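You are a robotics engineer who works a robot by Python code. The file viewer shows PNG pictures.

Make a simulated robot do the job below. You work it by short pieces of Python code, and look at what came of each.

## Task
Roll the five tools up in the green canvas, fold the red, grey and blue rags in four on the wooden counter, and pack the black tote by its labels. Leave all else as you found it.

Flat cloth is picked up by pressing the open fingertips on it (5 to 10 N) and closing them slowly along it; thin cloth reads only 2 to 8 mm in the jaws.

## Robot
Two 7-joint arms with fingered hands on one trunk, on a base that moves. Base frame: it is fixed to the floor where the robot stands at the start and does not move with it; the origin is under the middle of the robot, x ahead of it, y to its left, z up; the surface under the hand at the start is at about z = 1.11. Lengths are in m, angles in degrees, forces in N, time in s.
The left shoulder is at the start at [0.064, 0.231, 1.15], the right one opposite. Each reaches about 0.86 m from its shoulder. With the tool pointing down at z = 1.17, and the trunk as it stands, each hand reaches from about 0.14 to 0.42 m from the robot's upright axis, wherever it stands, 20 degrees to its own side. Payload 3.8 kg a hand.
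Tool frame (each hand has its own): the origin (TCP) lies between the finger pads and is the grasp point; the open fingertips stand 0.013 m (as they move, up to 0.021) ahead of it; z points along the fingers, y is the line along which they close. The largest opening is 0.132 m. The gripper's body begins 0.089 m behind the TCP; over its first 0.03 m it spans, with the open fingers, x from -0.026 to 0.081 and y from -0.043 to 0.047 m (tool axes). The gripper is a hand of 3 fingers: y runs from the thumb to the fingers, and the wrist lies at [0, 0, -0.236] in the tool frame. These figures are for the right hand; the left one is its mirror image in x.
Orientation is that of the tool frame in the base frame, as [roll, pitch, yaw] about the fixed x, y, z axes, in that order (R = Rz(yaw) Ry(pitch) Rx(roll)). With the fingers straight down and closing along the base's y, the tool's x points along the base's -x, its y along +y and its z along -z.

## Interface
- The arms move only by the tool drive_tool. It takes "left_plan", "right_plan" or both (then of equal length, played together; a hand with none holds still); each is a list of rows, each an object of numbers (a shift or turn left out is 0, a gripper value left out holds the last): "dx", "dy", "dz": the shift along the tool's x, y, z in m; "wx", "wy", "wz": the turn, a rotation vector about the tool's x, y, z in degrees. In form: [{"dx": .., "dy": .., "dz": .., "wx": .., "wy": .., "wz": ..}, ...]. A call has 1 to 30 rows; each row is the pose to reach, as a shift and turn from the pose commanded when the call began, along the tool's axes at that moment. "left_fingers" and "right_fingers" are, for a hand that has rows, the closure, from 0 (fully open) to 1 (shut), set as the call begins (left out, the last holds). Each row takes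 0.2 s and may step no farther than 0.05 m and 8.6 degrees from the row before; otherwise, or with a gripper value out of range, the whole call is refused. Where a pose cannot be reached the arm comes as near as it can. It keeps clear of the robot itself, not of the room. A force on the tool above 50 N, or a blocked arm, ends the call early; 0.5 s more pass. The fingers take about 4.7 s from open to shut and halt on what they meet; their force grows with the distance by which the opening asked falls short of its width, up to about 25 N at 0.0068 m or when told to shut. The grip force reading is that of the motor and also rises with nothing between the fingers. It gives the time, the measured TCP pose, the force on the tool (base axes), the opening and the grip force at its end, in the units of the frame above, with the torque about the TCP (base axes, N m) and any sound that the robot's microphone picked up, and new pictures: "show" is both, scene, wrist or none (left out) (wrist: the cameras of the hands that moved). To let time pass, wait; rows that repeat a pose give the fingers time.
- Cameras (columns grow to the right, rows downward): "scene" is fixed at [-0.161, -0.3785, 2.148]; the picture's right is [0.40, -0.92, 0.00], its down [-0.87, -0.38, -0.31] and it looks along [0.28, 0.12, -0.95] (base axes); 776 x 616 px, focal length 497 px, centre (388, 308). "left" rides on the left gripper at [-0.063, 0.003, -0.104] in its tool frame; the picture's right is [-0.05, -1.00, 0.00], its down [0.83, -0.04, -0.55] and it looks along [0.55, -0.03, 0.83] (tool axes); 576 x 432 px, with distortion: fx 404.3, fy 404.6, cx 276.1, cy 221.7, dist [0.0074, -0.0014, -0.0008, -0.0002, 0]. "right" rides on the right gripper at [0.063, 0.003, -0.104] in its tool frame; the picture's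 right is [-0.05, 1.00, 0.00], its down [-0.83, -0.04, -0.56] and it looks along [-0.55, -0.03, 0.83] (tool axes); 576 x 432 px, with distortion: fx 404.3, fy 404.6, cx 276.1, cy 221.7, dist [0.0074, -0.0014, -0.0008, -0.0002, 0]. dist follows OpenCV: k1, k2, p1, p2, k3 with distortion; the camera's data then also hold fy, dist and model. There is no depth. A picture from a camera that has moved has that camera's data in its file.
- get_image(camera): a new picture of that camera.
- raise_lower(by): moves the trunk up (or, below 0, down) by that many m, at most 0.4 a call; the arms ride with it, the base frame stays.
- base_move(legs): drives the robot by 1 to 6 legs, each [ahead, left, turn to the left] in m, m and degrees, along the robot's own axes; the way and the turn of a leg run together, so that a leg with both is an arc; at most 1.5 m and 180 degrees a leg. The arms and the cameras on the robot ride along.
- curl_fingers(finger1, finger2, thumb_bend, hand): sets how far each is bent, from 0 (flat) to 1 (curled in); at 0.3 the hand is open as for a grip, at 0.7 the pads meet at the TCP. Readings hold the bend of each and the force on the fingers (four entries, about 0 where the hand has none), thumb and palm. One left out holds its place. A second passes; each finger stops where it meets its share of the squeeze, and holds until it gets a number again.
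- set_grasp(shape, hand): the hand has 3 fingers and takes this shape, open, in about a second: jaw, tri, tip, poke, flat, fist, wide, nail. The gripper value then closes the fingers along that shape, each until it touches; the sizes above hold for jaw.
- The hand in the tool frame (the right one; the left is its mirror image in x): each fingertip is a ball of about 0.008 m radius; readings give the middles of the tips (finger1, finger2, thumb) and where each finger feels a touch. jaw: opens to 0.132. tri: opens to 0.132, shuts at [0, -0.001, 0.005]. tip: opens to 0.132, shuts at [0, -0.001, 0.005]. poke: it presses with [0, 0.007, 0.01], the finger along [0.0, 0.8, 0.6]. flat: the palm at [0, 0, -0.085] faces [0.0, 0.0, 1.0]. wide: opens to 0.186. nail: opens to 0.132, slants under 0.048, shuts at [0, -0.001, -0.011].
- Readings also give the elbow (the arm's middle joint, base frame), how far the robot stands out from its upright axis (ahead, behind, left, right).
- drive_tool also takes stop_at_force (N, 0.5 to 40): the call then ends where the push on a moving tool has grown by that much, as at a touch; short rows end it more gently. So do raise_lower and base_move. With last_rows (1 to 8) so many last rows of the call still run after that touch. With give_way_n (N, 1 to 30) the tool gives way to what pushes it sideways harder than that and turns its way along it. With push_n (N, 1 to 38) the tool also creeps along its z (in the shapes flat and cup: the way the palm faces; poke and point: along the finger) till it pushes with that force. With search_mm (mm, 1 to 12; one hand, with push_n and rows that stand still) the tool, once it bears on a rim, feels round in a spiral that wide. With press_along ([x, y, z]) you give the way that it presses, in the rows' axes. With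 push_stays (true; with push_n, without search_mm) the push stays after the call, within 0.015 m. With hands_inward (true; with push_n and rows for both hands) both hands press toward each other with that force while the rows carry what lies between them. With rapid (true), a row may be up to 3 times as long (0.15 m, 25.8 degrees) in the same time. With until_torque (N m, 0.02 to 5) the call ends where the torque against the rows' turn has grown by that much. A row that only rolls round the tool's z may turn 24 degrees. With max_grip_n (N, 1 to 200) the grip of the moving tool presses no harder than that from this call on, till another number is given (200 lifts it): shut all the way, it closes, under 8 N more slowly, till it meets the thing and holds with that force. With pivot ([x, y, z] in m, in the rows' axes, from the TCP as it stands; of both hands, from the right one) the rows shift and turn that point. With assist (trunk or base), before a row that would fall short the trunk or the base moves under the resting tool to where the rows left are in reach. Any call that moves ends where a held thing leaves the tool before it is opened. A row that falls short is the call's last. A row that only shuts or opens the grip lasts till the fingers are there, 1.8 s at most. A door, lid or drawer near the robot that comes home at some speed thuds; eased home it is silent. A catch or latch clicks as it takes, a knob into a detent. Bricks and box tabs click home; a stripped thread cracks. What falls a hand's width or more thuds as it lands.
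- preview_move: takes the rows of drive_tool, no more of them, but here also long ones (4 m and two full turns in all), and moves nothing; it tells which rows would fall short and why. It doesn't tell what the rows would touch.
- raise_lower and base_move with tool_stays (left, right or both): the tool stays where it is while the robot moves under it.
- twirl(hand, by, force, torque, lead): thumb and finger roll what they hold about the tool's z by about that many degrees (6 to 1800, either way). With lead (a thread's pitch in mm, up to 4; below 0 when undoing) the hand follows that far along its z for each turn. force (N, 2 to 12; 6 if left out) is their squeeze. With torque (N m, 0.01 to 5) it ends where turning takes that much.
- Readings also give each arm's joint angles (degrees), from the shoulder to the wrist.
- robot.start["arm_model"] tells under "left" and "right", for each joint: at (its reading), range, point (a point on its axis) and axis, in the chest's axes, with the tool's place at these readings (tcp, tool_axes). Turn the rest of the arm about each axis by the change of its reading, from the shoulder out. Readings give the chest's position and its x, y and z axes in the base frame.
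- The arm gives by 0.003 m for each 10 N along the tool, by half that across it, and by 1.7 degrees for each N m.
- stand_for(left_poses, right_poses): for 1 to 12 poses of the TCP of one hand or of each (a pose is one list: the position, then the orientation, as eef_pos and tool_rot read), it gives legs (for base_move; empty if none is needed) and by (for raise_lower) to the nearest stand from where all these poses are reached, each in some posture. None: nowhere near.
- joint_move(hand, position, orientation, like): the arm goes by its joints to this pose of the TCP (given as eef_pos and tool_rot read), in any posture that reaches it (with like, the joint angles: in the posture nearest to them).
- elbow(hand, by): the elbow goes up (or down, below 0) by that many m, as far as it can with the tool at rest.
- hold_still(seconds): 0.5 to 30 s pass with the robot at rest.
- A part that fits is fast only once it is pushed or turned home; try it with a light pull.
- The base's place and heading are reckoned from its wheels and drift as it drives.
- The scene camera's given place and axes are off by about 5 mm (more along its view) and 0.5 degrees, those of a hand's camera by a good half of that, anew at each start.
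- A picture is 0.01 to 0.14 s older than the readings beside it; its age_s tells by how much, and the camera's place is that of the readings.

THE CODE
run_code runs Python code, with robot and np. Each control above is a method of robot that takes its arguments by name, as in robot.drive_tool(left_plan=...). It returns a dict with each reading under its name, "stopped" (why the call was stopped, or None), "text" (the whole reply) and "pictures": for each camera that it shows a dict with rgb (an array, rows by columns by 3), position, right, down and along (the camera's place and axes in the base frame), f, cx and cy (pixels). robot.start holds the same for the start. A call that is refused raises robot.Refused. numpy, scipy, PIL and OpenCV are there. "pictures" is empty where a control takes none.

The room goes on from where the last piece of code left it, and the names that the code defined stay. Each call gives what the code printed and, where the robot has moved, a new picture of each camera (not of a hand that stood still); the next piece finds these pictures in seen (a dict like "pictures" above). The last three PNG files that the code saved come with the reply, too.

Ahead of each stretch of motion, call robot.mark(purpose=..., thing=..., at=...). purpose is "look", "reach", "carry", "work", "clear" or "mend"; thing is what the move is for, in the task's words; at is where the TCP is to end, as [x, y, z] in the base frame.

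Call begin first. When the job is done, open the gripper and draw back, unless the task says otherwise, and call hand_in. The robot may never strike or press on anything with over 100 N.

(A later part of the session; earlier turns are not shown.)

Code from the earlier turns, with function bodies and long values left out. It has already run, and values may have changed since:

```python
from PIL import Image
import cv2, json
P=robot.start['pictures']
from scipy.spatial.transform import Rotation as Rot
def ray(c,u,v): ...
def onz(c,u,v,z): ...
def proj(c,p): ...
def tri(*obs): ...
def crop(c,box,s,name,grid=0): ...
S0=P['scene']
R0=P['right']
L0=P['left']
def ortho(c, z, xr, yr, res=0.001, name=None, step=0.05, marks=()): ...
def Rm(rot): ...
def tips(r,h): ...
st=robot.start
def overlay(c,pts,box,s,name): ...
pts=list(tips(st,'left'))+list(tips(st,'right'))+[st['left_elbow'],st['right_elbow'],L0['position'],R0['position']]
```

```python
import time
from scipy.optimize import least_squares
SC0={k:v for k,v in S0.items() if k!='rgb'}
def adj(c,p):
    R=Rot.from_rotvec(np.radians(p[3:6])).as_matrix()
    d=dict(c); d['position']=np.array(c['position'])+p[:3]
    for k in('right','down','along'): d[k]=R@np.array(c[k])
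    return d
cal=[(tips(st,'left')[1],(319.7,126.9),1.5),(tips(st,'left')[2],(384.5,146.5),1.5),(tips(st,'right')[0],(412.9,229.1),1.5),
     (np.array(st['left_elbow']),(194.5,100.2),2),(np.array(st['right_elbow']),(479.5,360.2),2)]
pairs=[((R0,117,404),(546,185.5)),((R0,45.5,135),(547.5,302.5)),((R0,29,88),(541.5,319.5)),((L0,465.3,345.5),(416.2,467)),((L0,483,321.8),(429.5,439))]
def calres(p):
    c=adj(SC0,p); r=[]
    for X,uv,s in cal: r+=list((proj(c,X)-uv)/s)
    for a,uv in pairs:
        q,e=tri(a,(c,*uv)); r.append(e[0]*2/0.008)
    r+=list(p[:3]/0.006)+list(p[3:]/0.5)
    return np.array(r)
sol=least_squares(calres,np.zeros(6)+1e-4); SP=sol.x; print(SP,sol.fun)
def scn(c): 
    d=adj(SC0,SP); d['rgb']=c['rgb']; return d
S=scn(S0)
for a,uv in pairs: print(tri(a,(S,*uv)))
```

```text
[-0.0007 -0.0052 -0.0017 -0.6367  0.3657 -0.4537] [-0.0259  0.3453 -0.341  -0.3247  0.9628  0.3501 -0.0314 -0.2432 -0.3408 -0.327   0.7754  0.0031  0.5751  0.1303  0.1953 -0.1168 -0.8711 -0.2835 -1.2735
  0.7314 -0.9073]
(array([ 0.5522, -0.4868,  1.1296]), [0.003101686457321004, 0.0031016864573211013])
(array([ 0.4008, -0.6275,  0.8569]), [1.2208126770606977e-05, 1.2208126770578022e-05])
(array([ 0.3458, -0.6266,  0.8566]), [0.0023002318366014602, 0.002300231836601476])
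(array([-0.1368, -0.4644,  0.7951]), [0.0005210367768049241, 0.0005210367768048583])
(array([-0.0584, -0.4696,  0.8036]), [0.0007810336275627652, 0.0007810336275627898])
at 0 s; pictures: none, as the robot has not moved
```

```python
_=ortho(S,0.80,(-0.6,0.6),(-1.25,-0.3),0.001,'a.png',0.1)
_=ortho(S,1.12,(0.2,0.75),(-0.55,0.3),0.0007,'b.png',0.05)
for z in (1.11,1.12,1.13): print(z,onz(R0,29,26,z),onz(R0,117,404,z),onz(S,546,185.5,z),onz(S,130,104,z),onz(S,206,19,z))
# wall cabinet corner
for z in (1.5,1.6,1.7,1.8,1.9): print('cab',z,onz(S,563,171,z),onz(S,640,28,z))
print('tiles',[onz(S,u,v,0) for u,v in [(274,543),(233,616),(339,577)]])
Image.fromarray(L0['rgb']).resize((1152,864),Image.BICUBIC).save('c.png')
```

```text
1.11 [ 0.2531 -0.4571  1.11  ] [ 0.579  -0.5032  1.11  ] [ 0.5686 -0.4866  1.11  ] [0.373  0.5394 1.11  ] [0.687  0.5011 1.11  ]
1.12 [ 0.2521 -0.4515  1.12  ] [ 0.5635 -0.4956  1.12  ] [ 0.5615 -0.4856  1.12  ] [0.3678 0.5305 1.12  ] [0.6788 0.4925 1.12  ]
1.13 [ 0.251  -0.4459  1.13  ] [ 0.5481 -0.488   1.13  ] [ 0.5545 -0.4846  1.13  ] [0.3627 0.5216 1.13  ] [0.6706 0.484  1.13  ]
cab 1.5 [ 0.3275 -0.4637  1.5   ] [ 0.641  -0.4999  1.5   ]
cab 1.6 [ 0.2518 -0.4513  1.6   ] [ 0.5168 -0.4819  1.6   ]
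cab 1.7 [ 0.1761 -0.4389  1.7   ] [ 0.3926 -0.4639  1.7   ]
cab 1.8 [ 0.1004 -0.4266  1.8   ] [ 0.2684 -0.446   1.8   ]
cab 1.9 [ 0.0247 -0.4142  1.9   ] [ 0.1442 -0.428   1.9   ]
tiles [array([-0.6079, -0.1049, -0.    ]), array([-0.8939, -0.0781,  0.    ]), array([-0.6158, -0.3907,  0.    ])]
at 0 s; pictures: a.png, b.png, c.png
```

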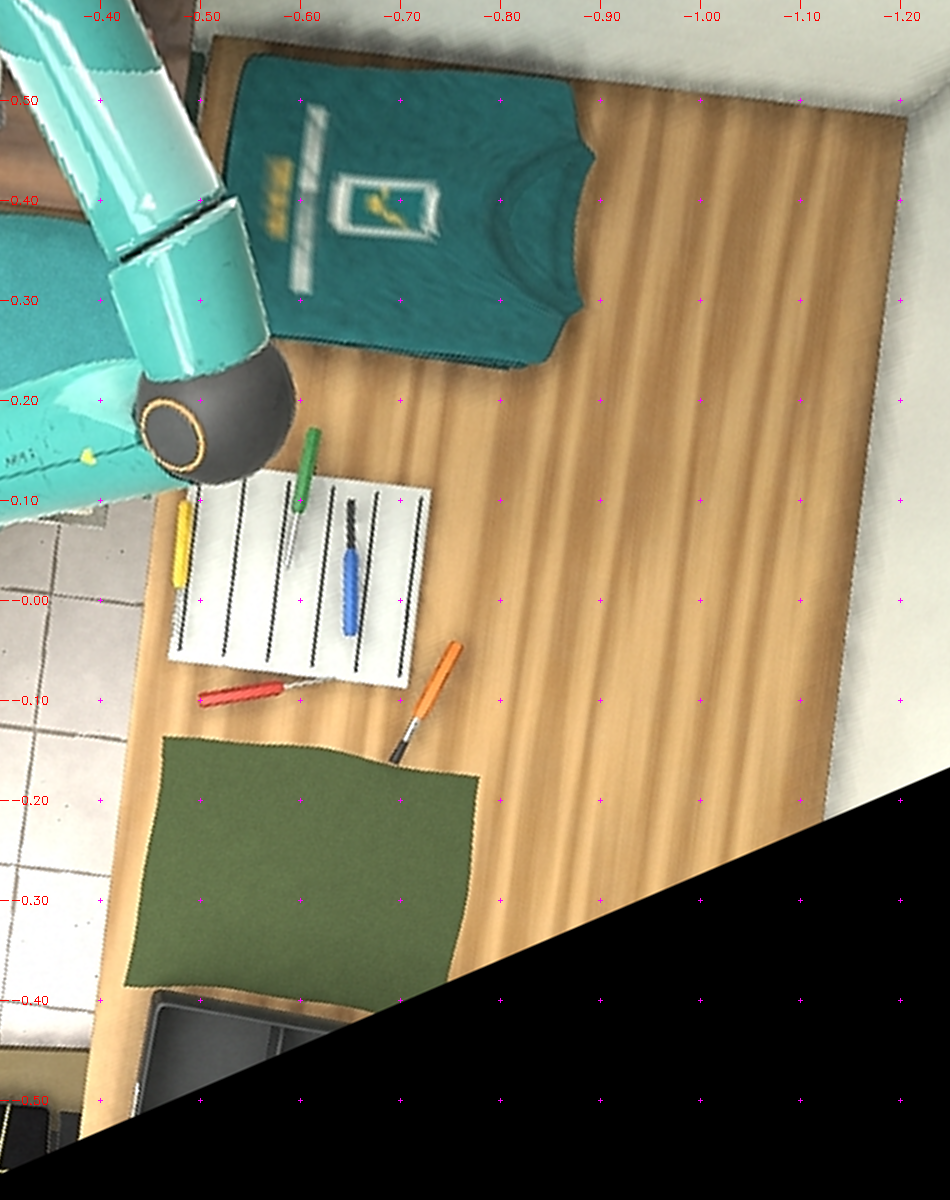

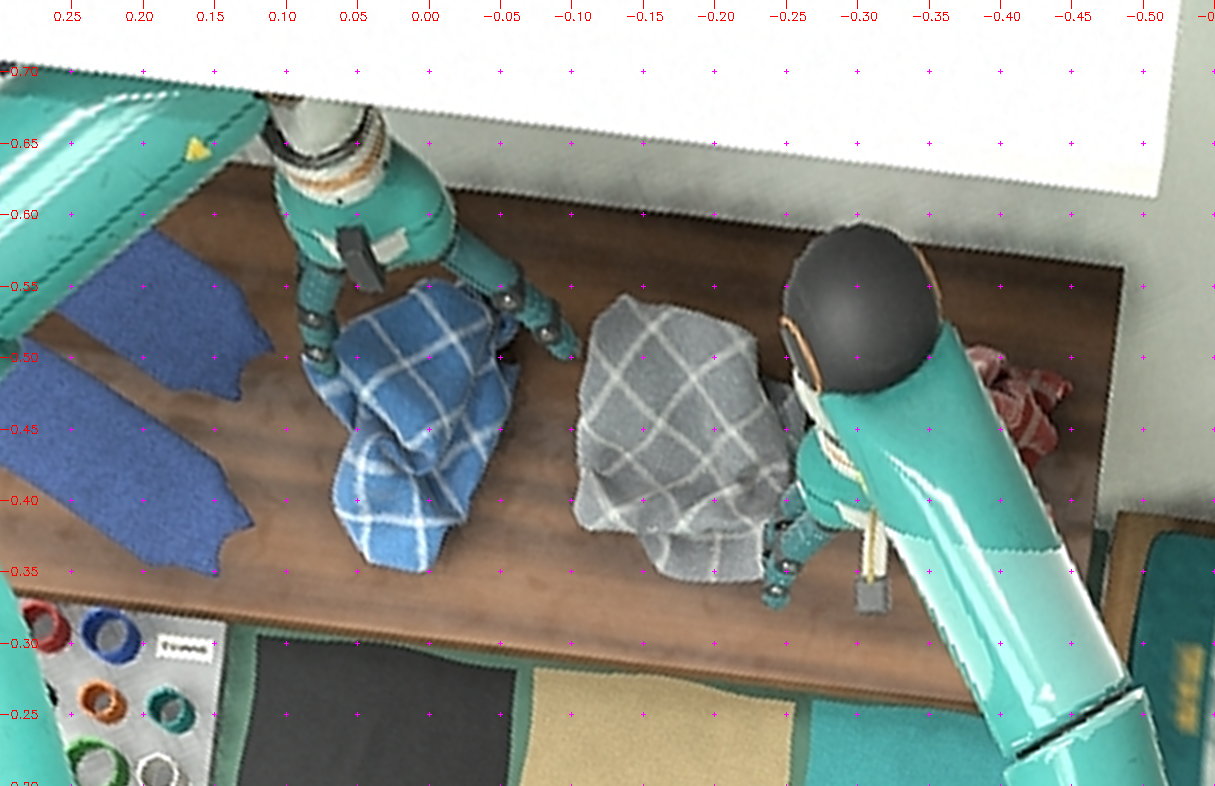

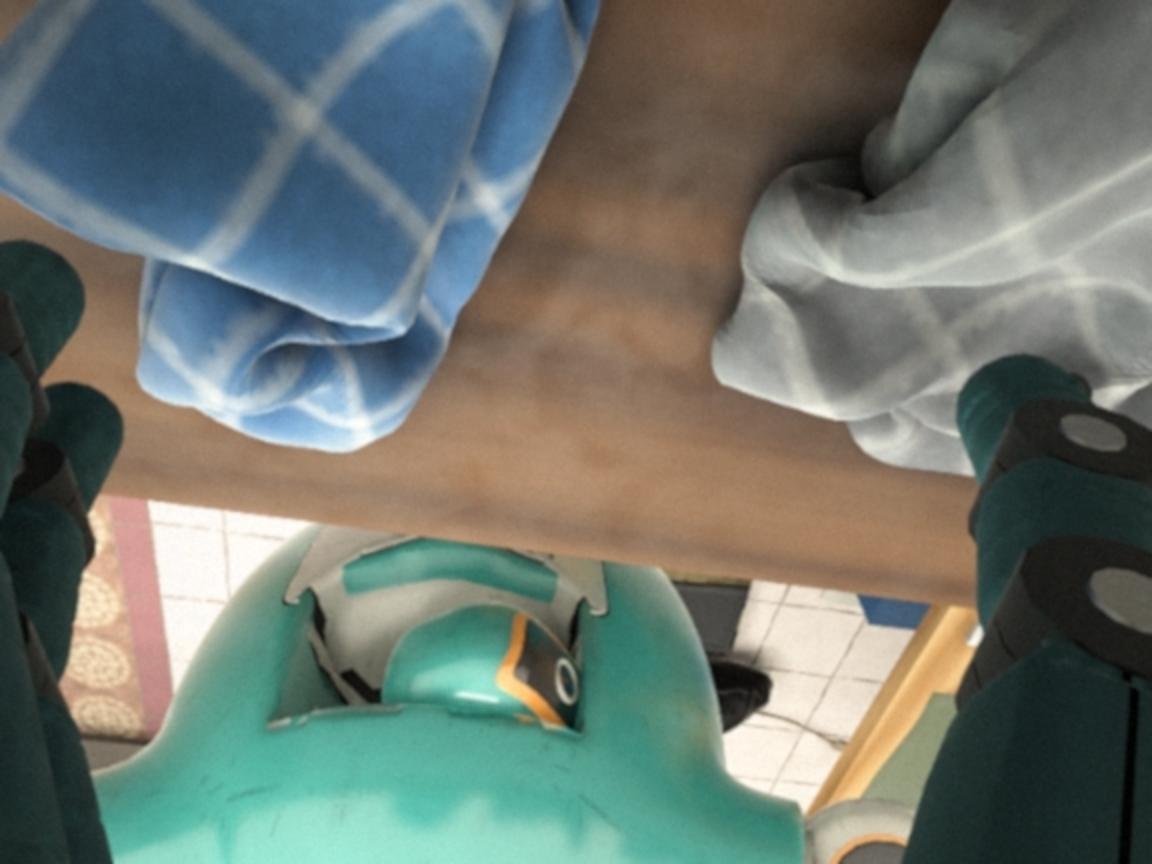

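```python
AM=robot.start['arm_model']
e1=onz(S,522,246,0.80); e2=onz(S,321.5,615,0.80); print(e1,e2,np.degrees(np.arctan2(*(e1-e2)[[1,0]])))
HD=np.degrees(np.arctan2(*(e1-e2)[[1,0]]))-90
RW=Rot.from_euler('z',HD,degrees=True).as_matrix()
OW=e2+(e1-e2)*((-0.15-e2[0])/(e1[0]-e2[0])); OW[2]=0
def W2B(p): return OW+np.asarray(p,float)@RW.T
def B2W(p): return (np.asarray(p,float)-OW)@RW
def camW(c):
    d=dict(c); d['position']=B2W(c['position'])
    for k in('right','down','along'): d[k]=np.array(c[k])@RW
    return d
print(HD,OW,B2W([0,0,0]))
SW=camW(S)
_=ortho(SW,0.80,(-0.15,0.75),(-0.5,0.8),0.001,'a.png',0.1)
def fk(h,q,full=False):
    m=AM[h]; R=np.eye(3); t=np.zeros(3); pts=[]; axs=[]
    for i in range(7):
        a=np.array(m['axis'][i]); a=a/np.linalg.norm(a); p=np.array(m['point'][i])
        pts.append(R@p+t); axs.append(R@a)
        Ri=Rot.from_rotvec(a*np.radians(q[i]-m['at'][i])).as_matrix()
        t=t+R@(p-Ri@p); R=R@Ri
    T=R@np.array(m['tcp'])+t; A=R@np.array(m['tool_axes']).T
    return (T,A,np.array(pts),np.array(axs)) if full else (T,A)
def chest(r): return np.array(r['chest position']),np.array(r['chest axes']).T
for h in('left','right'):
    cp,cR=chest(st); T,A,pts,_a=fk(h,st[h+'_joint angles'],True); print(cp+cR@T,cp+pts@cR.T)
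    print([np.linalg.norm(pts[i+1]-pts[i]) for i in range(6)])
def eul(R): return list(Rot.from_matrix(R).as_euler('xyz',degrees=True))
def down(yaw): # W-frame: tool z down, tool y at heading yaw (deg) from +X_w
    y=np.array([np.cos(np.radians(yaw)),np.sin(np.radians(yaw)),0]); z=np.array([0,0,-1.]); return np.stack([np.cross(y,z),y,z],1)
def poseB(p,R): return [float(v) for v in list(W2B(p))+eul(RW@R)]
for L,Rr in [([(0.05,0.2,0.81),(0.3,0.1,0.81),(0.1,-0.1,0.81)],[(0.05,-0.2,0.81),(0.35,-0.15,0.81)]),([(0.55,0.2,0.81),(0.1,0.1,0.81)],[(0.55,-0.1,0.81),(0.1,-0.1,0.81)])]:
    r=robot.stand_for(left_poses=[poseB(p,down(0)) for p in L],right_poses=[poseB(p,down(0)) for p in Rr]); print(r['text'])
```

```text
[ 0.5638 -0.5147  0.8   ] [-0.5364 -0.3841  0.8   ] -6.7692754071996335
-96.76927540719963 [-0.15 -0.43  0.  ] [-0.4447  0.0983  0.    ]
[ 0.4383 -0.0486  1.23  ] [[ 0.0432  0.1738  1.1179]
 [ 0.064   0.2313  1.1499]
 [ 0.1307  0.2293  1.2201]
 [ 0.2898  0.1956  1.3793]
 [ 0.3482  0.1266  1.4214]
 [ 0.4384 -0.0489  1.4664]
 [ 0.4385 -0.0488  1.4113]]
[np.float64(0.0690273858696677), np.float64(0.09680728278388982), np.float64(0.2275534662447487), np.float64(0.09969563681525892), np.float64(0.20240410074897203), np.float64(0.055032808396446524)]
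[ 0.291  -0.3341  1.2321] [[ 0.0432 -0.174   1.1179]
 [ 0.0582 -0.2414  1.1179]
 [ 0.0472 -0.3102  1.1851]
 [ 0.0457 -0.4609  1.3556]
 [ 0.1261 -0.4328  1.4075]
 [ 0.292  -0.3344  1.4684]
 [ 0.2918 -0.3343  1.4135]]
[np.float64(0.06904237829043838), np.float64(0.0967309671201524), np.float64(0.22757051654377378), np.float64(0.09971283768903576), np.float64(0.20233583469074387), np.float64(0.05492786178252355)]
legs: [[-0.3, -0.225, 0.0], [0.0, 0.0, -90.0]]
by: 0.0
legs: None
by: None
at 0 s; pictures: scene, a.png
```

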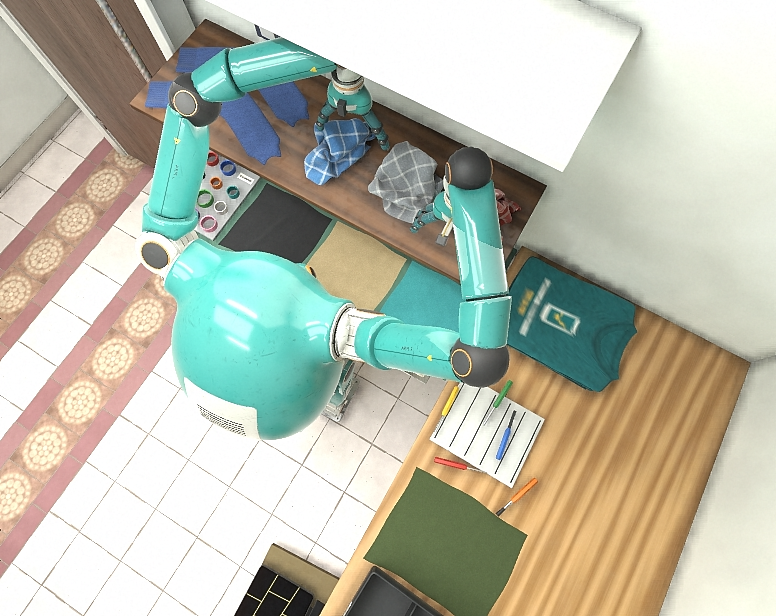

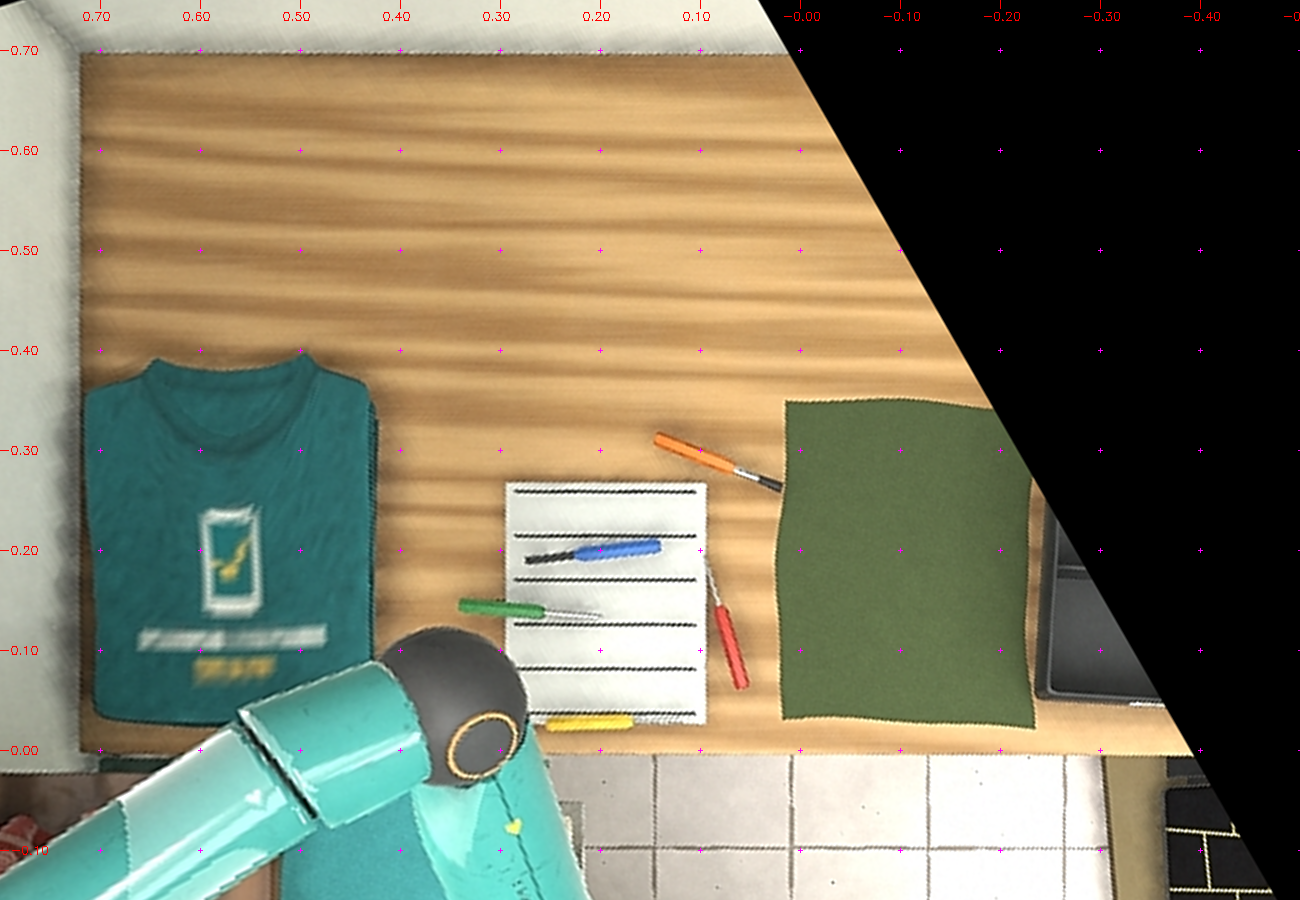

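```python
def arc(dx,dy,th):
    t=np.radians(th)
    if abs(t)<1e-6: return [float(dx),float(dy),0.]
    M=np.array([[np.sin(t),np.cos(t)-1],[1-np.cos(t),np.sin(t)]])/t
    a,l=np.linalg.solve(M,[dx,dy]); return [float(a),float(l),float(th)]
def leg_to(r,Xw,Yw,hw=0):
    x,y,h=r['robot x, y, heading']; p=W2B([Xw,Yw,0]); d=Rot.from_euler('z',-h,degrees=True).apply([p[0]-x,p[1]-y,0])
    return arc(d[0],d[1],HD+hw-h)
lg=leg_to(st,-0.33,-0.07); print(lg)
robot.mark(purpose='reach',thing='the five tools',at=[float(v) for v in W2B([0.11,-0.12,1.23])])
r=robot.base_move(legs=[lg]); print(r['text']); last=r
```

```text
[-0.05474951354310075, -0.22048674747547334, -97.16927540719963]
time_s: 4.8
left_eef_pos: [-0.2751, -0.5228, 1.2308]
left_tool_rot: [180.0, 0.0, 83.5]
left_wrist_force: [0.1, 0.0, -0.1]
left_wrist_torque: [0.0, 0.01, 0.0]
left_opening: 0.132
left_finger_force: 0.0
left_shape: jaw
left_bend: [0.3, 0.3, 0.3]
left_finger forces: [0.0, 0.0, 0.1, 0.0, 0.1, 0.0]
left_fingertips: [[-0.012, 0.0739, 0.0047], [0.0115, 0.0737, 0.0049], [-0.0001, -0.0745, 0.0042]]
left_joint angles: [156.2, 31.8, -94.4, 60.9, -43.6, 102.9, -26.9]
left_elbow: [-0.014, -0.4041, 1.379]
right_eef_pos: [-0.5408, -0.3428, 1.2321]
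right_tool_rot: [179.9, -0.2, 82.8]
right_wrist_force: [0.1, -0.1, -0.1]
right_wrist_torque: [0.02, 0.02, 0.0]
right_opening: 0.132
right_finger_force: 0.1
right_shape: jaw
right_bend: [0.3, 0.3, 0.3]
right_finger forces: [0.0, 0.0, 0.0, 0.1, 0.1, 0.0]
right_fingertips: [[0.0119, 0.0748, 0.0049], [-0.0126, 0.074, 0.0062], [0.0003, -0.075, 0.004]]
right_joint angles: [43.1, 137.9, 11.4, 103.3, -34.5, 107.7, 121.1]
right_elbow: [-0.637, -0.0842, 1.3561]
trunk travel left (down, up): [-0.422, 0.059]
robot x, y, heading: [-0.174, -0.0962, -96.9]
stands out: [0.52, 0.28, 0.29, 0.54]
chest position: [-0.1775, -0.1175, 1.1251]
chest axes: [[-0.1116, -0.9299, -0.3506], [0.9929, -0.1192, 0.0002], [-0.042, -0.3481, 0.9365]]
cut short: leg 1
at 5 s; pictures: scene, right, left
```

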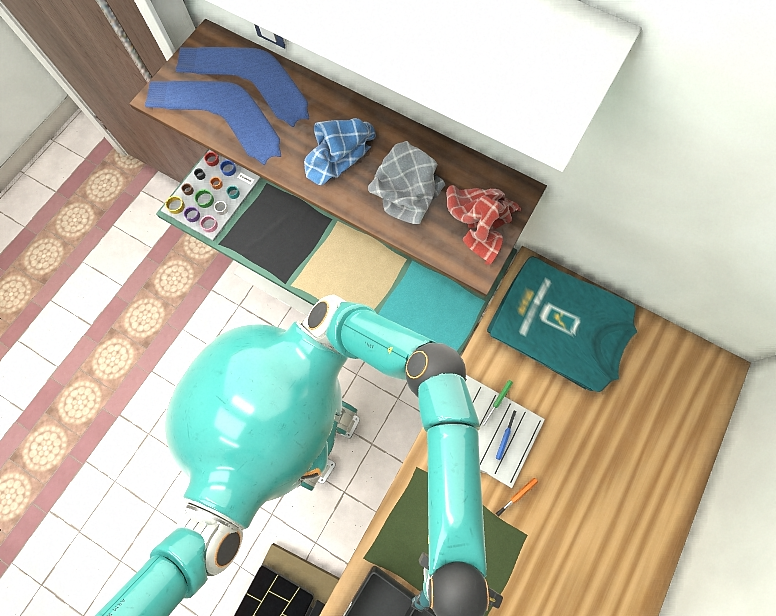

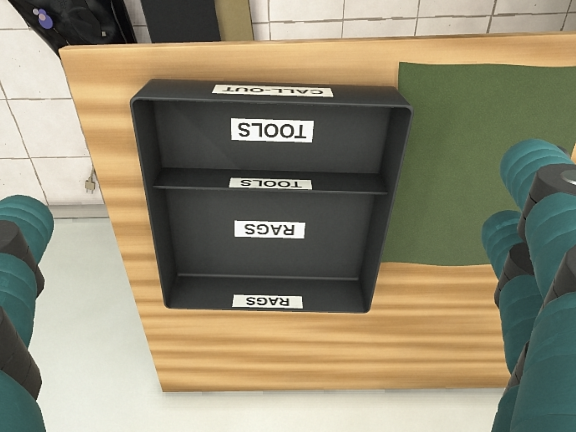

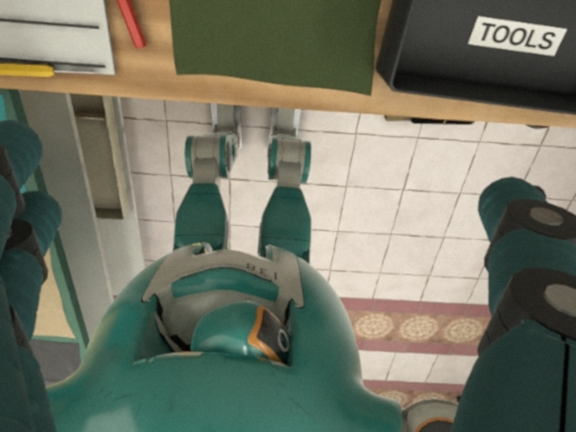

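```python
def cams(src=None):
    src=src or seen; o={}
    for k,c in src.items(): o[k]=camW(scn(c)) if k=='scene' else camW(c)
    return o
C1=cams(); print(C1.keys(), r['stopped'])
crop(C1['right'],(40,20,576,400),2.5,'a.png',20)
crop(C1['left'],(0,0,576,140),2.5,'b.png',20)
crop(C1['scene'],(330,370,560,616),5,'c.png',20)
```

```text
dict_keys(['scene', 'right', 'left']) None
at 5 s; pictures: a.png, b.png, c.png
```

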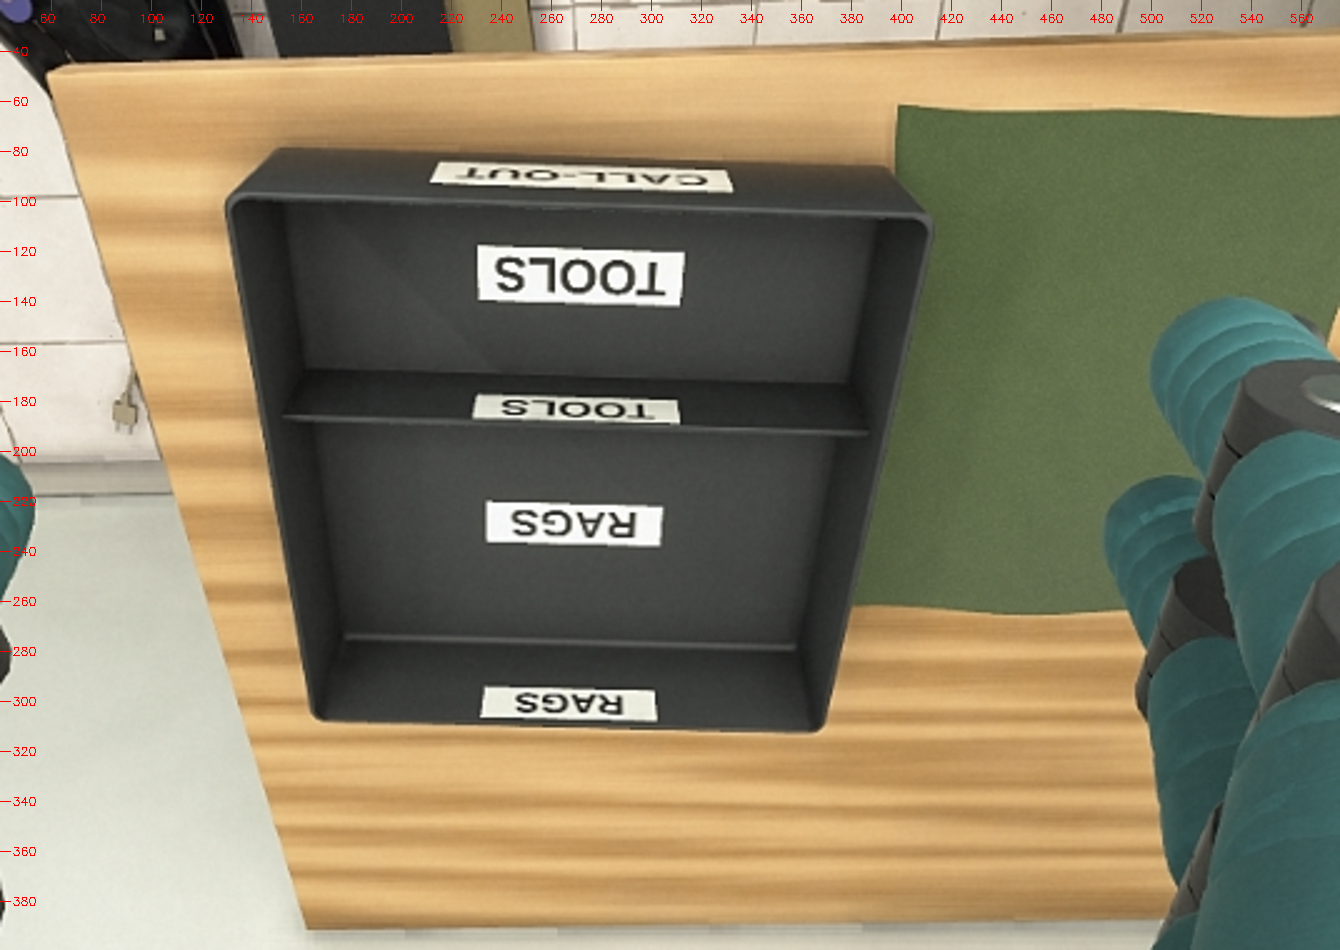

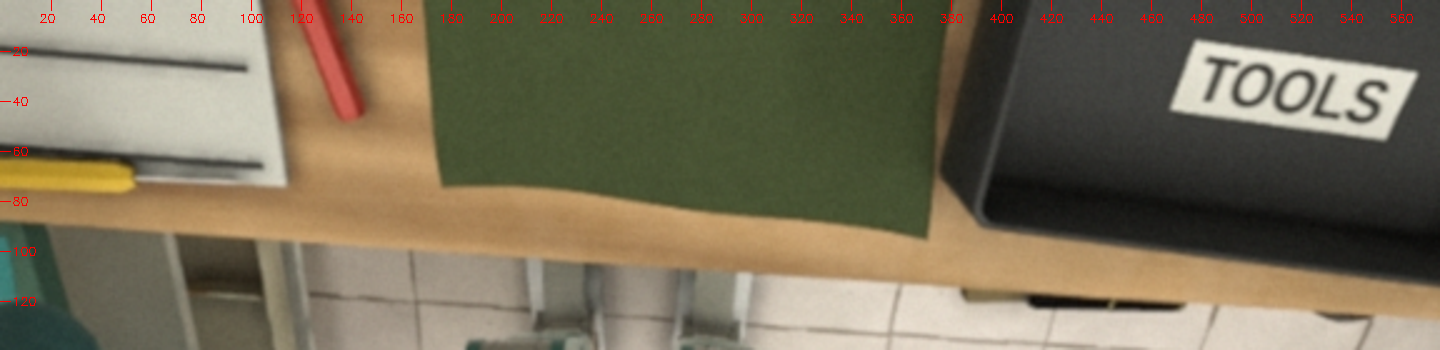

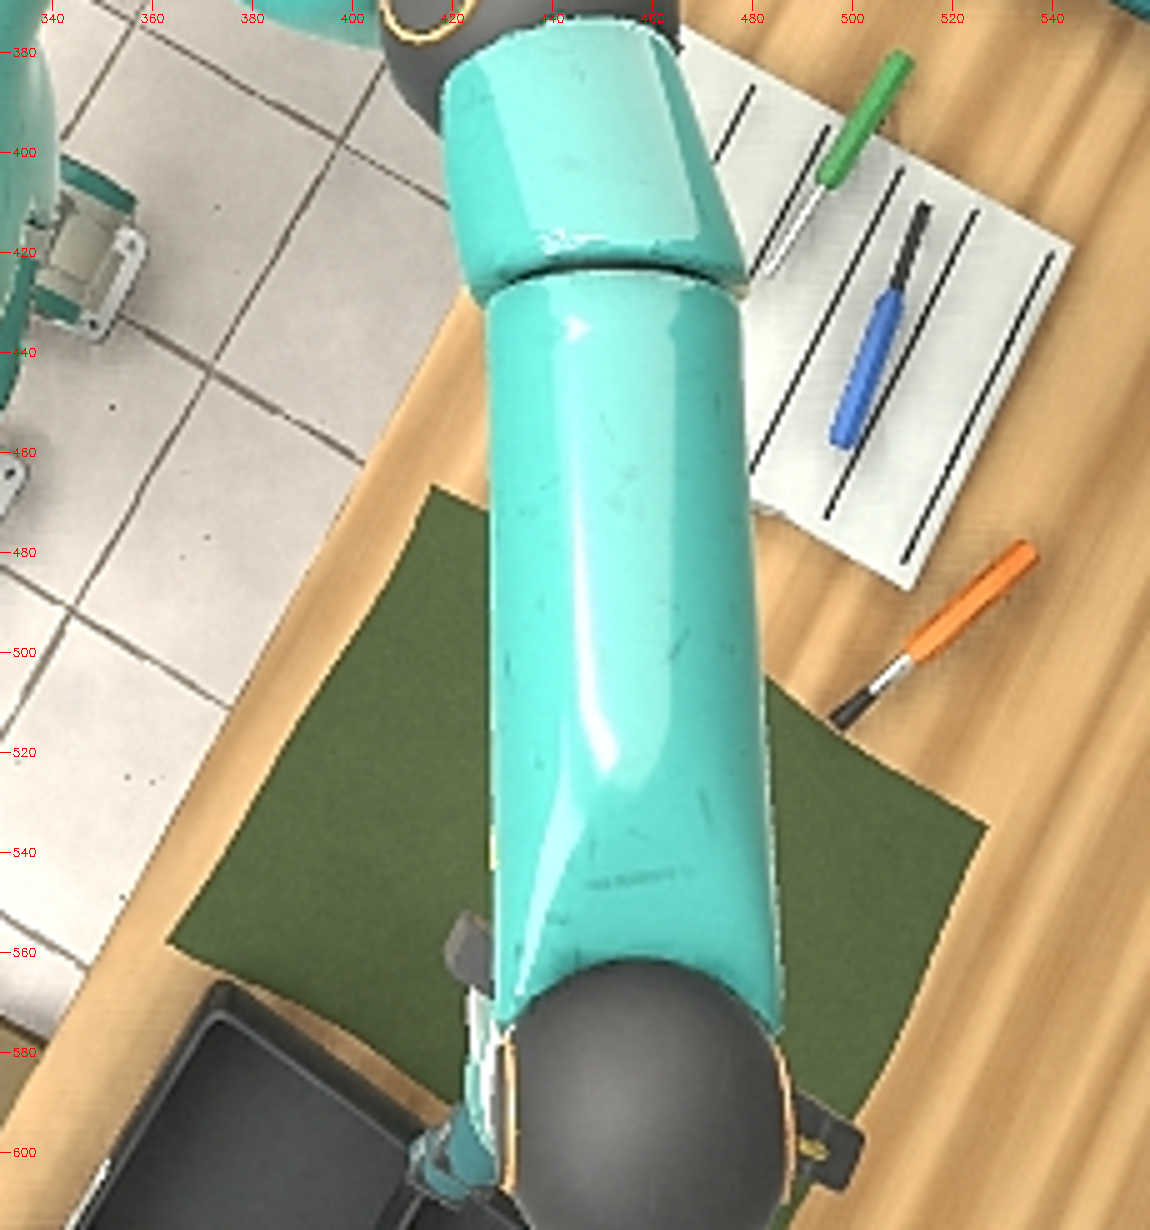

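```python
Lc,Rc,Sc=C1['left'],C1['right'],C1['scene']
print('canvas NR',tri((Lc,370.5,95),(Rc,398.5,61.5)),tri((Lc,370.5,95),(Rc,398.5,61.5),(Sc,362.5,558)))
print('canvas NL',tri((Lc,175.5,74),(Sc,415.7,466.5)))
print('label',tri((Lc,477.5,15.5),(Rc,312,142)),tri((Lc,467.3,43),(Rc,313.5,120)),tri((Lc,566.5,28),(Rc,230.5,139.3)),tri((Lc,553.5,56),(Rc,230,117)))
print('rim',tri((Lc,394,88),(Rc,409,106.5)),tri((Rc,409,106.5),(Sc,373,573)))
for n,uv,z in [('rimNL',(411,106),0.88),('rimNR',(131,98),0.88),('rimFR',(164,307),0.88),('rimFL',(368,312),0.88),('div',(153,186),0.87),('div',(387,193),0.87),('divbase',(161,168),0.803),('divbase',(380,173),0.803),('backbase',(177,274),0.803),('backbase',(358,278),0.803),('cnt',(59,48),0.8),('cnt',(162,391),0.8),('cnt',(500,387),0.8),('cnt',(560,34),0.8),('canv',(382,262),0.8),('base',(149,79),0.8),('base',(397,86),0.8)]:
    print(n,onz(Rc,*uv,z))
_=ortho(Rc,0.80,(-0.05,0.75),(-0.7,0.1),0.001,'a.png',0.1)
_=ortho(Lc,0.80,(-0.1,0.2),(-0.5,0.3),0.001,'b.png',0.1)
```

```text
canvas NR (array([ 0.0209, -0.2445,  0.7948]), [0.001531772892056608, 0.0015317728920566556]) (array([ 0.0212, -0.2417,  0.7912]), [0.00336410394553945, 0.0032190921628722172, 0.00513969356233])
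canvas NL (array([0.0303, 0.0163, 0.7833]), [0.0015278562189453366, 0.0015278562189453284])
label (array([ 0.1215, -0.3551,  0.7956]), [0.0024101496568521416, 0.002410149656852178]) (array([ 0.0905, -0.3529,  0.7941]), [0.0019102632563251058, 0.0019102632563250967]) (array([ 0.1129, -0.471 ,  0.7896]), [0.0022069567371823923, 0.0022069567371825207]) (array([ 0.0805, -0.4679,  0.791 ]), [0.0016729689283777314, 0.001672968928377851])
rim (array([ 0.0524, -0.2493,  0.8754]), [0.0016013383836483623, 0.0016013383836483552]) (array([ 0.0585, -0.2426,  0.854 ]), [0.002583296649848913, 0.002583296649848861])
rimNL [ 0.0516 -0.2496  0.88  ]
rimNR [ 0.0232 -0.5653  0.88  ]
rimFR [ 0.3501 -0.5987  0.88  ]
rimFL [ 0.3812 -0.2769  0.88  ]
div [ 0.1407 -0.5702  0.87  ]
div [ 0.1701 -0.2637  0.87  ]
divbase [ 0.1471 -0.577   0.803 ]
divbase [ 0.1748 -0.2582  0.803 ]
backbase [ 0.349  -0.5936  0.803 ]
backbase [ 0.3776 -0.2799  0.803 ]
cnt [-0.0204 -0.6678  0.8   ]
cnt [ 0.6846 -0.6938  0.8   ]
cnt [0.716  0.0463 0.8   ]
cnt [ 0.0014 -0.0547  0.8   ]
canv [ 0.3465 -0.2402  0.8   ]
base [ 0.0227 -0.5658  0.8   ]
base [ 0.0511 -0.2457  0.8   ]
at 5 s; pictures: a.png, b.png
```

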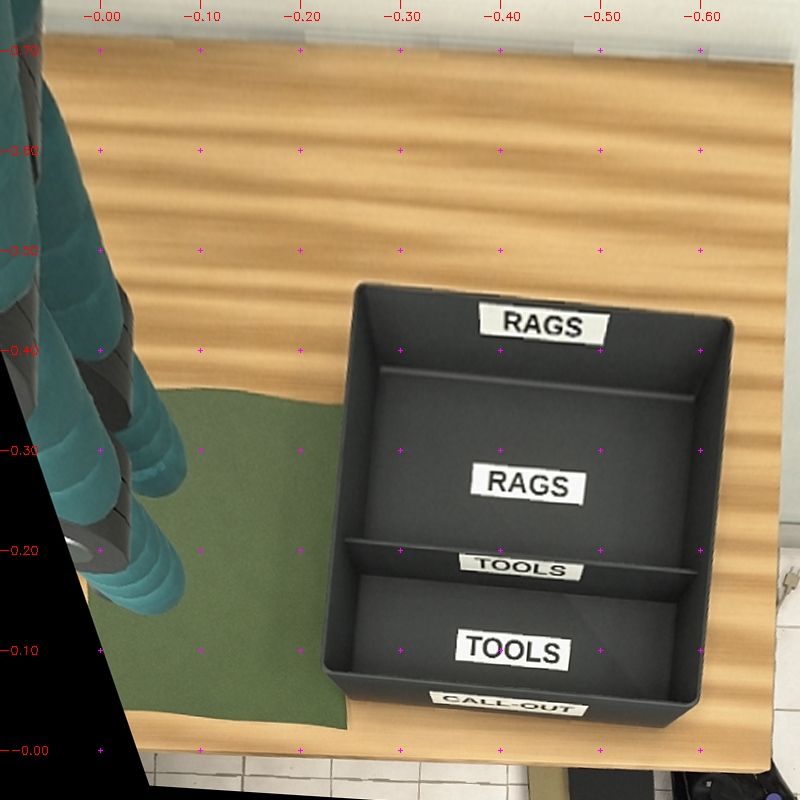

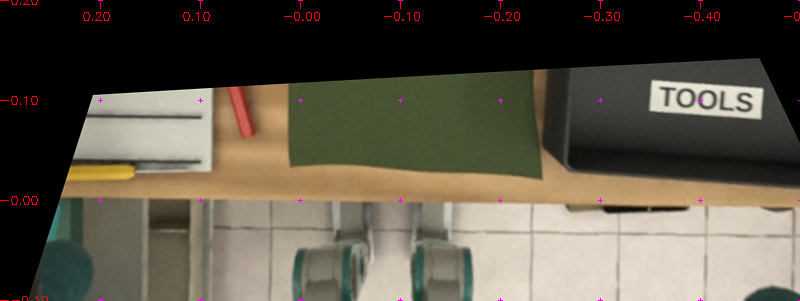

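```python
from scipy.spatial.transform import Slerp
from scipy.interpolate import PchipInterpolator
ZT=0.79
LOG=[]
def cur(h,r=None):
    r=r or last
    return B2W(r[h+'_eef_pos']), RW.T@Rm(r[h+'_tool_rot'])
CMD={h:cur(h) for h in('left','right')}
def sync(*hs):
    for h in (hs or ('left','right')): CMD[h]=cur(h)
def rX(a): return Rot.from_euler('x',a,degrees=True).as_matrix()
def rY(a): return Rot.from_euler('y',a,degrees=True).as_matrix()
def rZ(a): return Rot.from_euler('z',a,degrees=True).as_matrix()
def dense(h,wps,start=None):
    p0,R0_=start or CMD[h]; Ps=[np.array(p0,float)];Rs=[R0_]
    for w in wps:
        if isinstance(w,tuple) and len(w)==2: p,R=w
        else: p,R=w,None
        Ps.append(Ps[-1] if p is None else np.array(p,float)); Rs.append(Rs[-1] if R is None else R)
    return np.array(Ps),Rs
def make(plans,v=0.04,w=7.5,n=None,ease=True,smooth=True):
    # plans: {hand:[waypoints]} with equal counts; returns {hand:[(p,R)]}
    D={h:dense(h,wp) for h,wp in plans.items()}
    K=len(next(iter(D.values()))[0])
    seg=np.zeros(K-1)
    for h,(Ps,Rs) in D.items():
        assert len(Ps)==K
        for i in range(K-1):
            seg[i]=max(seg[i],np.linalg.norm(Ps[i+1]-Ps[i])/v,np.degrees(Rot.from_matrix(Rs[i].T@Rs[i+1]).magnitude())/w,0.3)
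    T=np.r_[0,np.cumsum(seg)]
    N=n or max(1,int(np.ceil(T[-1]+(1.2 if ease and T[-1]>1.5 else 0))))
    while True:
        wt=np.ones(N)
        if ease and N>=4: wt[0]=0.55;wt[-1]=0.4;wt[-2]=0.8
        ts=np.minimum(np.cumsum(wt)/wt.sum()*T[-1],T[-1]); out={}; ok=True
        for h,(Ps,Rs) in D.items():
            pp=PchipInterpolator(T,Ps)(ts) if smooth and K>2 else np.stack([np.interp(ts,T,Ps[:,i]) for i in range(3)],1)
            RR=Slerp(T,Rot.from_matrix(np.array(Rs)))(ts).as_matrix()
            out[h]=list(zip(pp,RR))
            pa=np.vstack([Ps[0],pp]); Ra=[Rs[0]]+list(RR)
            if np.linalg.norm(np.diff(pa,axis=0),axis=1).max()>0.049: ok=False
            if max(np.degrees(Rot.from_matrix(Ra[i].T@Ra[i+1]).magnitude()) for i in range(N))>8.3: ok=False
        if ok: return out
        N+=1
def rows(h,poses):
    p0,R0_=CMD[h]; o=[]
    for p,R in poses:
        d=R0_.T@(p-p0); wv=np.degrees(Rot.from_matrix(R0_.T@R).as_rotvec())
        o.append(dict(zip(('dx','dy','dz','wx','wy','wz'),[round(float(x),5) for x in list(d)+list(wv)])))
    return o
def brief(r,hs=('left','right')):
    s='t=%.1f '%r['time_s']
    if r.get('stopped'): s+='STOPPED: %s '%r['stopped']
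    known=('time_s','left_','right_','trunk','robot x','stands out','chest')
    ex=[l for l in r['text'].split('\n') if l.strip() and not l.startswith(known)]
    s+=' | '.join(ex)
    for h in hs:
        p,R=cur(h,r); F=np.array(r[h+'_wrist_force'])@RW
        s+='\n  %s p=%s z=%s y=%s F=%s open=%.4f grip=%.1f q=%s'%(h[0].upper(),np.round(p,4),np.round(R[:,2],2),np.round(R[:,1],2),np.round(F,1),r[h+'_opening'],r[h+'_finger_force'],[int(round(x)) for x in r[h+'_joint angles']])
    print(s)
def play(tr,lf=None,rf=None,hold=0,quiet=False,**kw):
    global last
    tr={h:list(t)+[t[-1]]*hold for h,t in tr.items()}
    N=len(next(iter(tr.values()))); nch=int(np.ceil(N/30)); sz=int(np.ceil(N/nch))
    for i in range(0,N,sz):
        a={}
        for h,t in tr.items(): a[h+'_plan']=rows(h,t[i:i+sz])
        if lf is not None and i==0: a['left_fingers']=float(lf)
        if rf is not None and i==0: a['right_fingers']=float(rf)
        r=robot.drive_tool(**a,**kw); last=r; LOG.append(r)
        bad=False
        for h,t in tr.items():
            tgt=t[i:i+sz][-1]; p,R=cur(h)
            e=np.linalg.norm(p-tgt[0]); ea=np.degrees(Rot.from_matrix(R.T@tgt[1]).magnitude())
            if r.get('stopped') or 'push_n' in kw or 'stop_at_force' in kw: CMD[h]=(p,R if ea>2 else tgt[1])
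            elif e>0.008 or ea>4: CMD[h]=(p,R); bad=True; print('OFF',h,round(e,4),round(ea,1))
            else: CMD[h]=tgt
        if r.get('stopped') or bad: break
    if not quiet or r.get('stopped') or bad: brief(r,list(tr))
    r['bad']=bad or bool(r.get('stopped'))
    return r
def go(L=None,R=None,lf=None,rf=None,v=0.04,w=7.5,n=None,hold=0,ease=True,smooth=True,quiet=False,**kw):
    plans={}
    if L is not None: plans['left']=L
    if R is not None: plans['right']=R
    return play(make(plans,v,w,n,ease,smooth),lf,rf,hold,quiet,**kw)
def pv(L=None,R=None):
    a={}
    for h,wp in(('left',L),('right',R)):
        if wp is not None:
            Ps,Rs=dense(h,wp); a[h+'_plan']=rows(h,list(zip(Ps[1:],Rs[1:])))
    t=robot.preview_move(**a)['text']; print(t); return t
def mark(purpose,thing,p): robot.mark(purpose=purpose,thing=thing,at=[round(float(v),4) for v in W2B(p)])
def baseW(r=None):
    r=r or last; x,y,hh=r['robot x, y, heading']; return B2W([x,y,0])[:2],hh-HD
def ik(h,p,R,q0=None,ch=None,wq=0.02):
    cp,cR=ch or chest(last); cp=B2W(cp); cR=RW.T@cR
    pt=cR.T@(np.array(p)-cp); Rt=cR.T@R
    q0=np.array(last[h+'_joint angles'] if q0 is None else q0,float); rg=np.array(AM[h]['range'])
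    def f(q):
        T,A=fk(h,q); return np.r_[(T-pt)*1000,np.degrees(Rot.from_matrix(A@Rt.T).as_rotvec())*3,(q-q0)*wq]
    s=least_squares(f,np.clip(q0,rg[:,0]+2.1,rg[:,1]-2.1),bounds=(rg[:,0]+2,rg[:,1]-2))
    T,A,pts,_=fk(h,s.x,True)
    return s.x,float(np.linalg.norm(s.fun[:6])),cp+pts@cR.T
mark('reach','the five tools',[0.2,-0.11,1.23])
r=robot.base_move(legs=[[0.085,0,0]]); last=r; sync(); brief(r); print(baseW())
pv(L=[((0.27,0.12,1.0),down(150)),((0.30,0.11,0.81),down(200)),((0.28,-0.07,0.82),down(180)),((0.35,-0.03,0.805),down(180)),((0.03,0.2,0.81),down(180))])
pv(R=[((0.27,-0.3,1.0),down(0)),((0.35,-0.19,0.805),down(0)),((0.2,-0.19,0.805),down(0))])
```

```text
t=6.4 
  L p=[ 0.1892 -0.1138  1.2309] z=[ 0.  0. -1.] y=[-0.  1.  0.] F=[-0.1  0.2  0. ] open=0.1320 grip=0.0 q=[156, 32, -94, 61, -44, 103, -27]
  R p=[ 0.0413 -0.3986  1.2327] z=[-0.  0. -1.] y=[0.01 1.   0.  ] F=[0.1 0.2 0. ] open=0.1320 grip=0.1 q=[43, 138, 11, 103, -34, 108, 121]
(array([-0.2496, -0.0642]), np.float64(-0.0307245928003681))
left hand would fall short: row 5 (row 5: joint 3, 4 at its end (1 is at the shoulder); short by 0.021 m and 0.0 degrees; another posture of the arm reaches the last pose; with assist the robot looks for a place from which the rows are in reach)
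left fingertips at the last pose, as now bent (base frame): [[0.066, -0.411, 0.805], [0.042, -0.409, 0.805], [0.036, -0.558, 0.806]]
right hand would fall short: row 1, 2, 3 (row 1: joint 2, 7 at its end (1 is at the shoulder); short by 0.141 m and 38.0 degrees; another posture of the arm reaches the last pose; with assist the robot looks for a place from which the rows are in reach)
right fingertips at the last pose, as now bent (base frame): [[-0.359, -0.681, 0.799], [-0.383, -0.678, 0.799], [-0.354, -0.532, 0.8]]
at 6 s; pictures: scene, right, left
```

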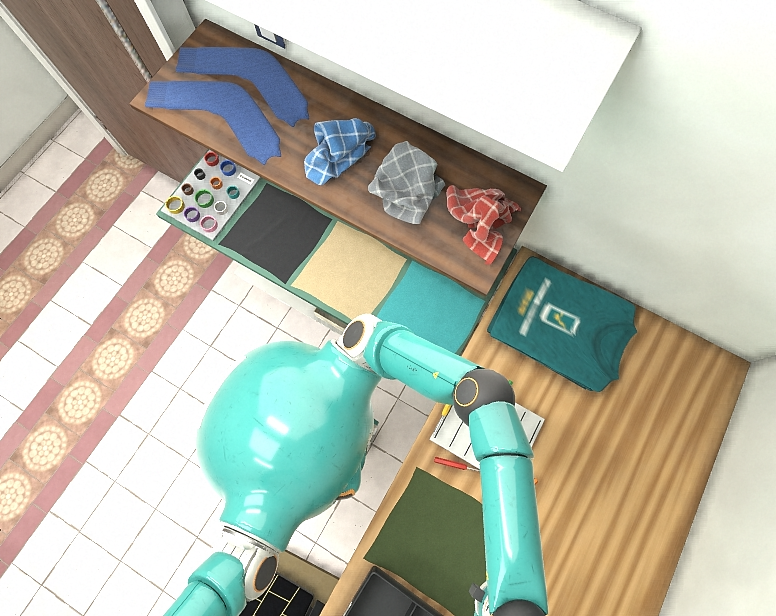

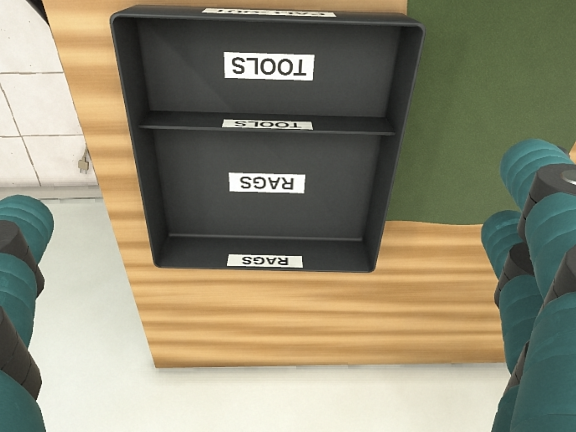

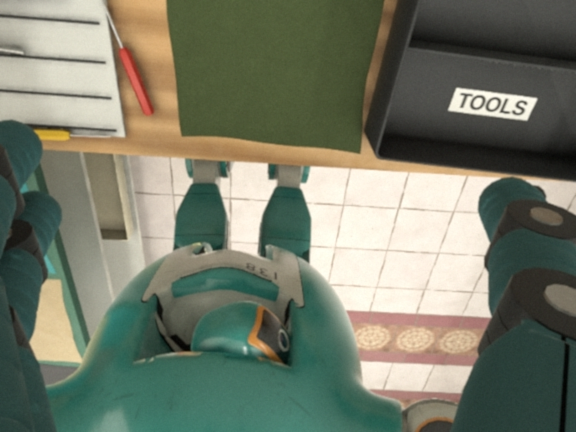

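```python
rng=np.random.default_rng(0)
def sols(h,p,R,n=40,ch=None):
    rg=np.array(AM[h]['range']); o=[]
    for i in range(n):
        q,e,pts=ik(h,p,R,rng.uniform(rg[:,0]+3,rg[:,1]-3),ch,wq=0.003)
        if e<1: o.append((np.min(np.minimum(q-rg[:,0],rg[:,1]-q)),q,pts[3]))
    o.sort(key=lambda t:-t[0]); keep=[]
    for t in o:
        if all(np.abs(t[1]-k[1]).max()>30 for k in keep): keep.append(t)
    return keep
t0=time.time()
for h,p,y in [('left',(0.2,0.05,0.81),180),('left',(0.03,0.2,0.81),180),('right',(0.2,-0.19,0.81),0),('right',(0.2,-0.19,0.81),180)]:
    print(h,p,y)
    for m,q,e in sols(h,p,down(y),30)[:8]: print('  ',round(m),np.round(q).astype(int),np.round(e,2))
print(time.time()-t0)
```

```text
left (0.2, 0.05, 0.81) 180
   35 [ 116   53 -108  109  -86   59   77] [0.12 0.29 1.2 ]
   12 [  71   44  -48  109   67 -103 -110] [0.08 0.32 0.99]
   2 [  64   36  -37  108 -121  113   65] [0.06 0.29 0.94]
   2 [ 142   34 -145  108  -53   28   61] [0.1  0.17 1.3 ]
left (0.03, 0.2, 0.81) 180
   2 [ -37  139   31  142 -102   42   84] [-0.02  0.39  1.27]
right (0.2, -0.19, 0.81) 0
   34 [ 113   55 -104  110  -88   62 -104] [ 0.11 -0.44  1.18]
   34 [101  56 -88 110  86 -73  76] [ 0.1  -0.46  1.14]
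   25 [  82   53  -64  110 -103   90 -107] [ 0.09 -0.47  1.05]
   14 [  72   46  -50  109   69 -101   70] [ 0.07 -0.46  1.  ]
   2 [ 141   36 -145  109  -55   29 -119] [ 0.1  -0.32  1.3 ]
right (0.2, -0.19, 0.81) 180
   34 [ 117   54 -110  110   95  -58 -104] [ 0.11 -0.43  1.2 ]
   34 [ 110   56 -100  110  -90   65   76] [ 0.11 -0.44  1.17]
   32 [  90   55  -74  110   80  -83 -105] [ 0.09 -0.47  1.09]
   16 [  74   48  -52  109 -110   99   71] [ 0.08 -0.46  1.01]
   8 [  67   42  -43  109   64 -107 -113] [ 0.06 -0.44  0.97]
6.974981069564819
at 6 s; pictures: none, as the robot has not moved
```

```python
def G(op): return float(np.clip(1-op/0.132,0,1))
mark('reach','orange tool (brush)',[0.295,0.105,0.805])
r=go(L=[((0.24,0.05,1.14),down(140)),((0.295,0.16,0.96),down(198))],lf=G(0.042))
print(r['left_fingertips'],r['chest position'],r['trunk travel left (down, up)'])
```

```text
t=10.2 left joints allow a turn about the tool's z of: [230.0, -120.0]
  L p=[0.2956 0.1602 0.959 ] z=[ 0.  0. -1.] y=[-0.95 -0.31 -0.  ] F=[-0.2 -0.   0.1] open=0.0423 grip=0.2 q=[139, 62, -125, 91, -57, 67, 57]
[[-0.0121, 0.0291, 0.005], [0.0125, 0.0291, 0.0053], [0.0003, -0.0289, 0.0039]] [-0.1874, -0.1999, 1.1256] [-0.422, 0.059]
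at 10 s; pictures: scene, left
```

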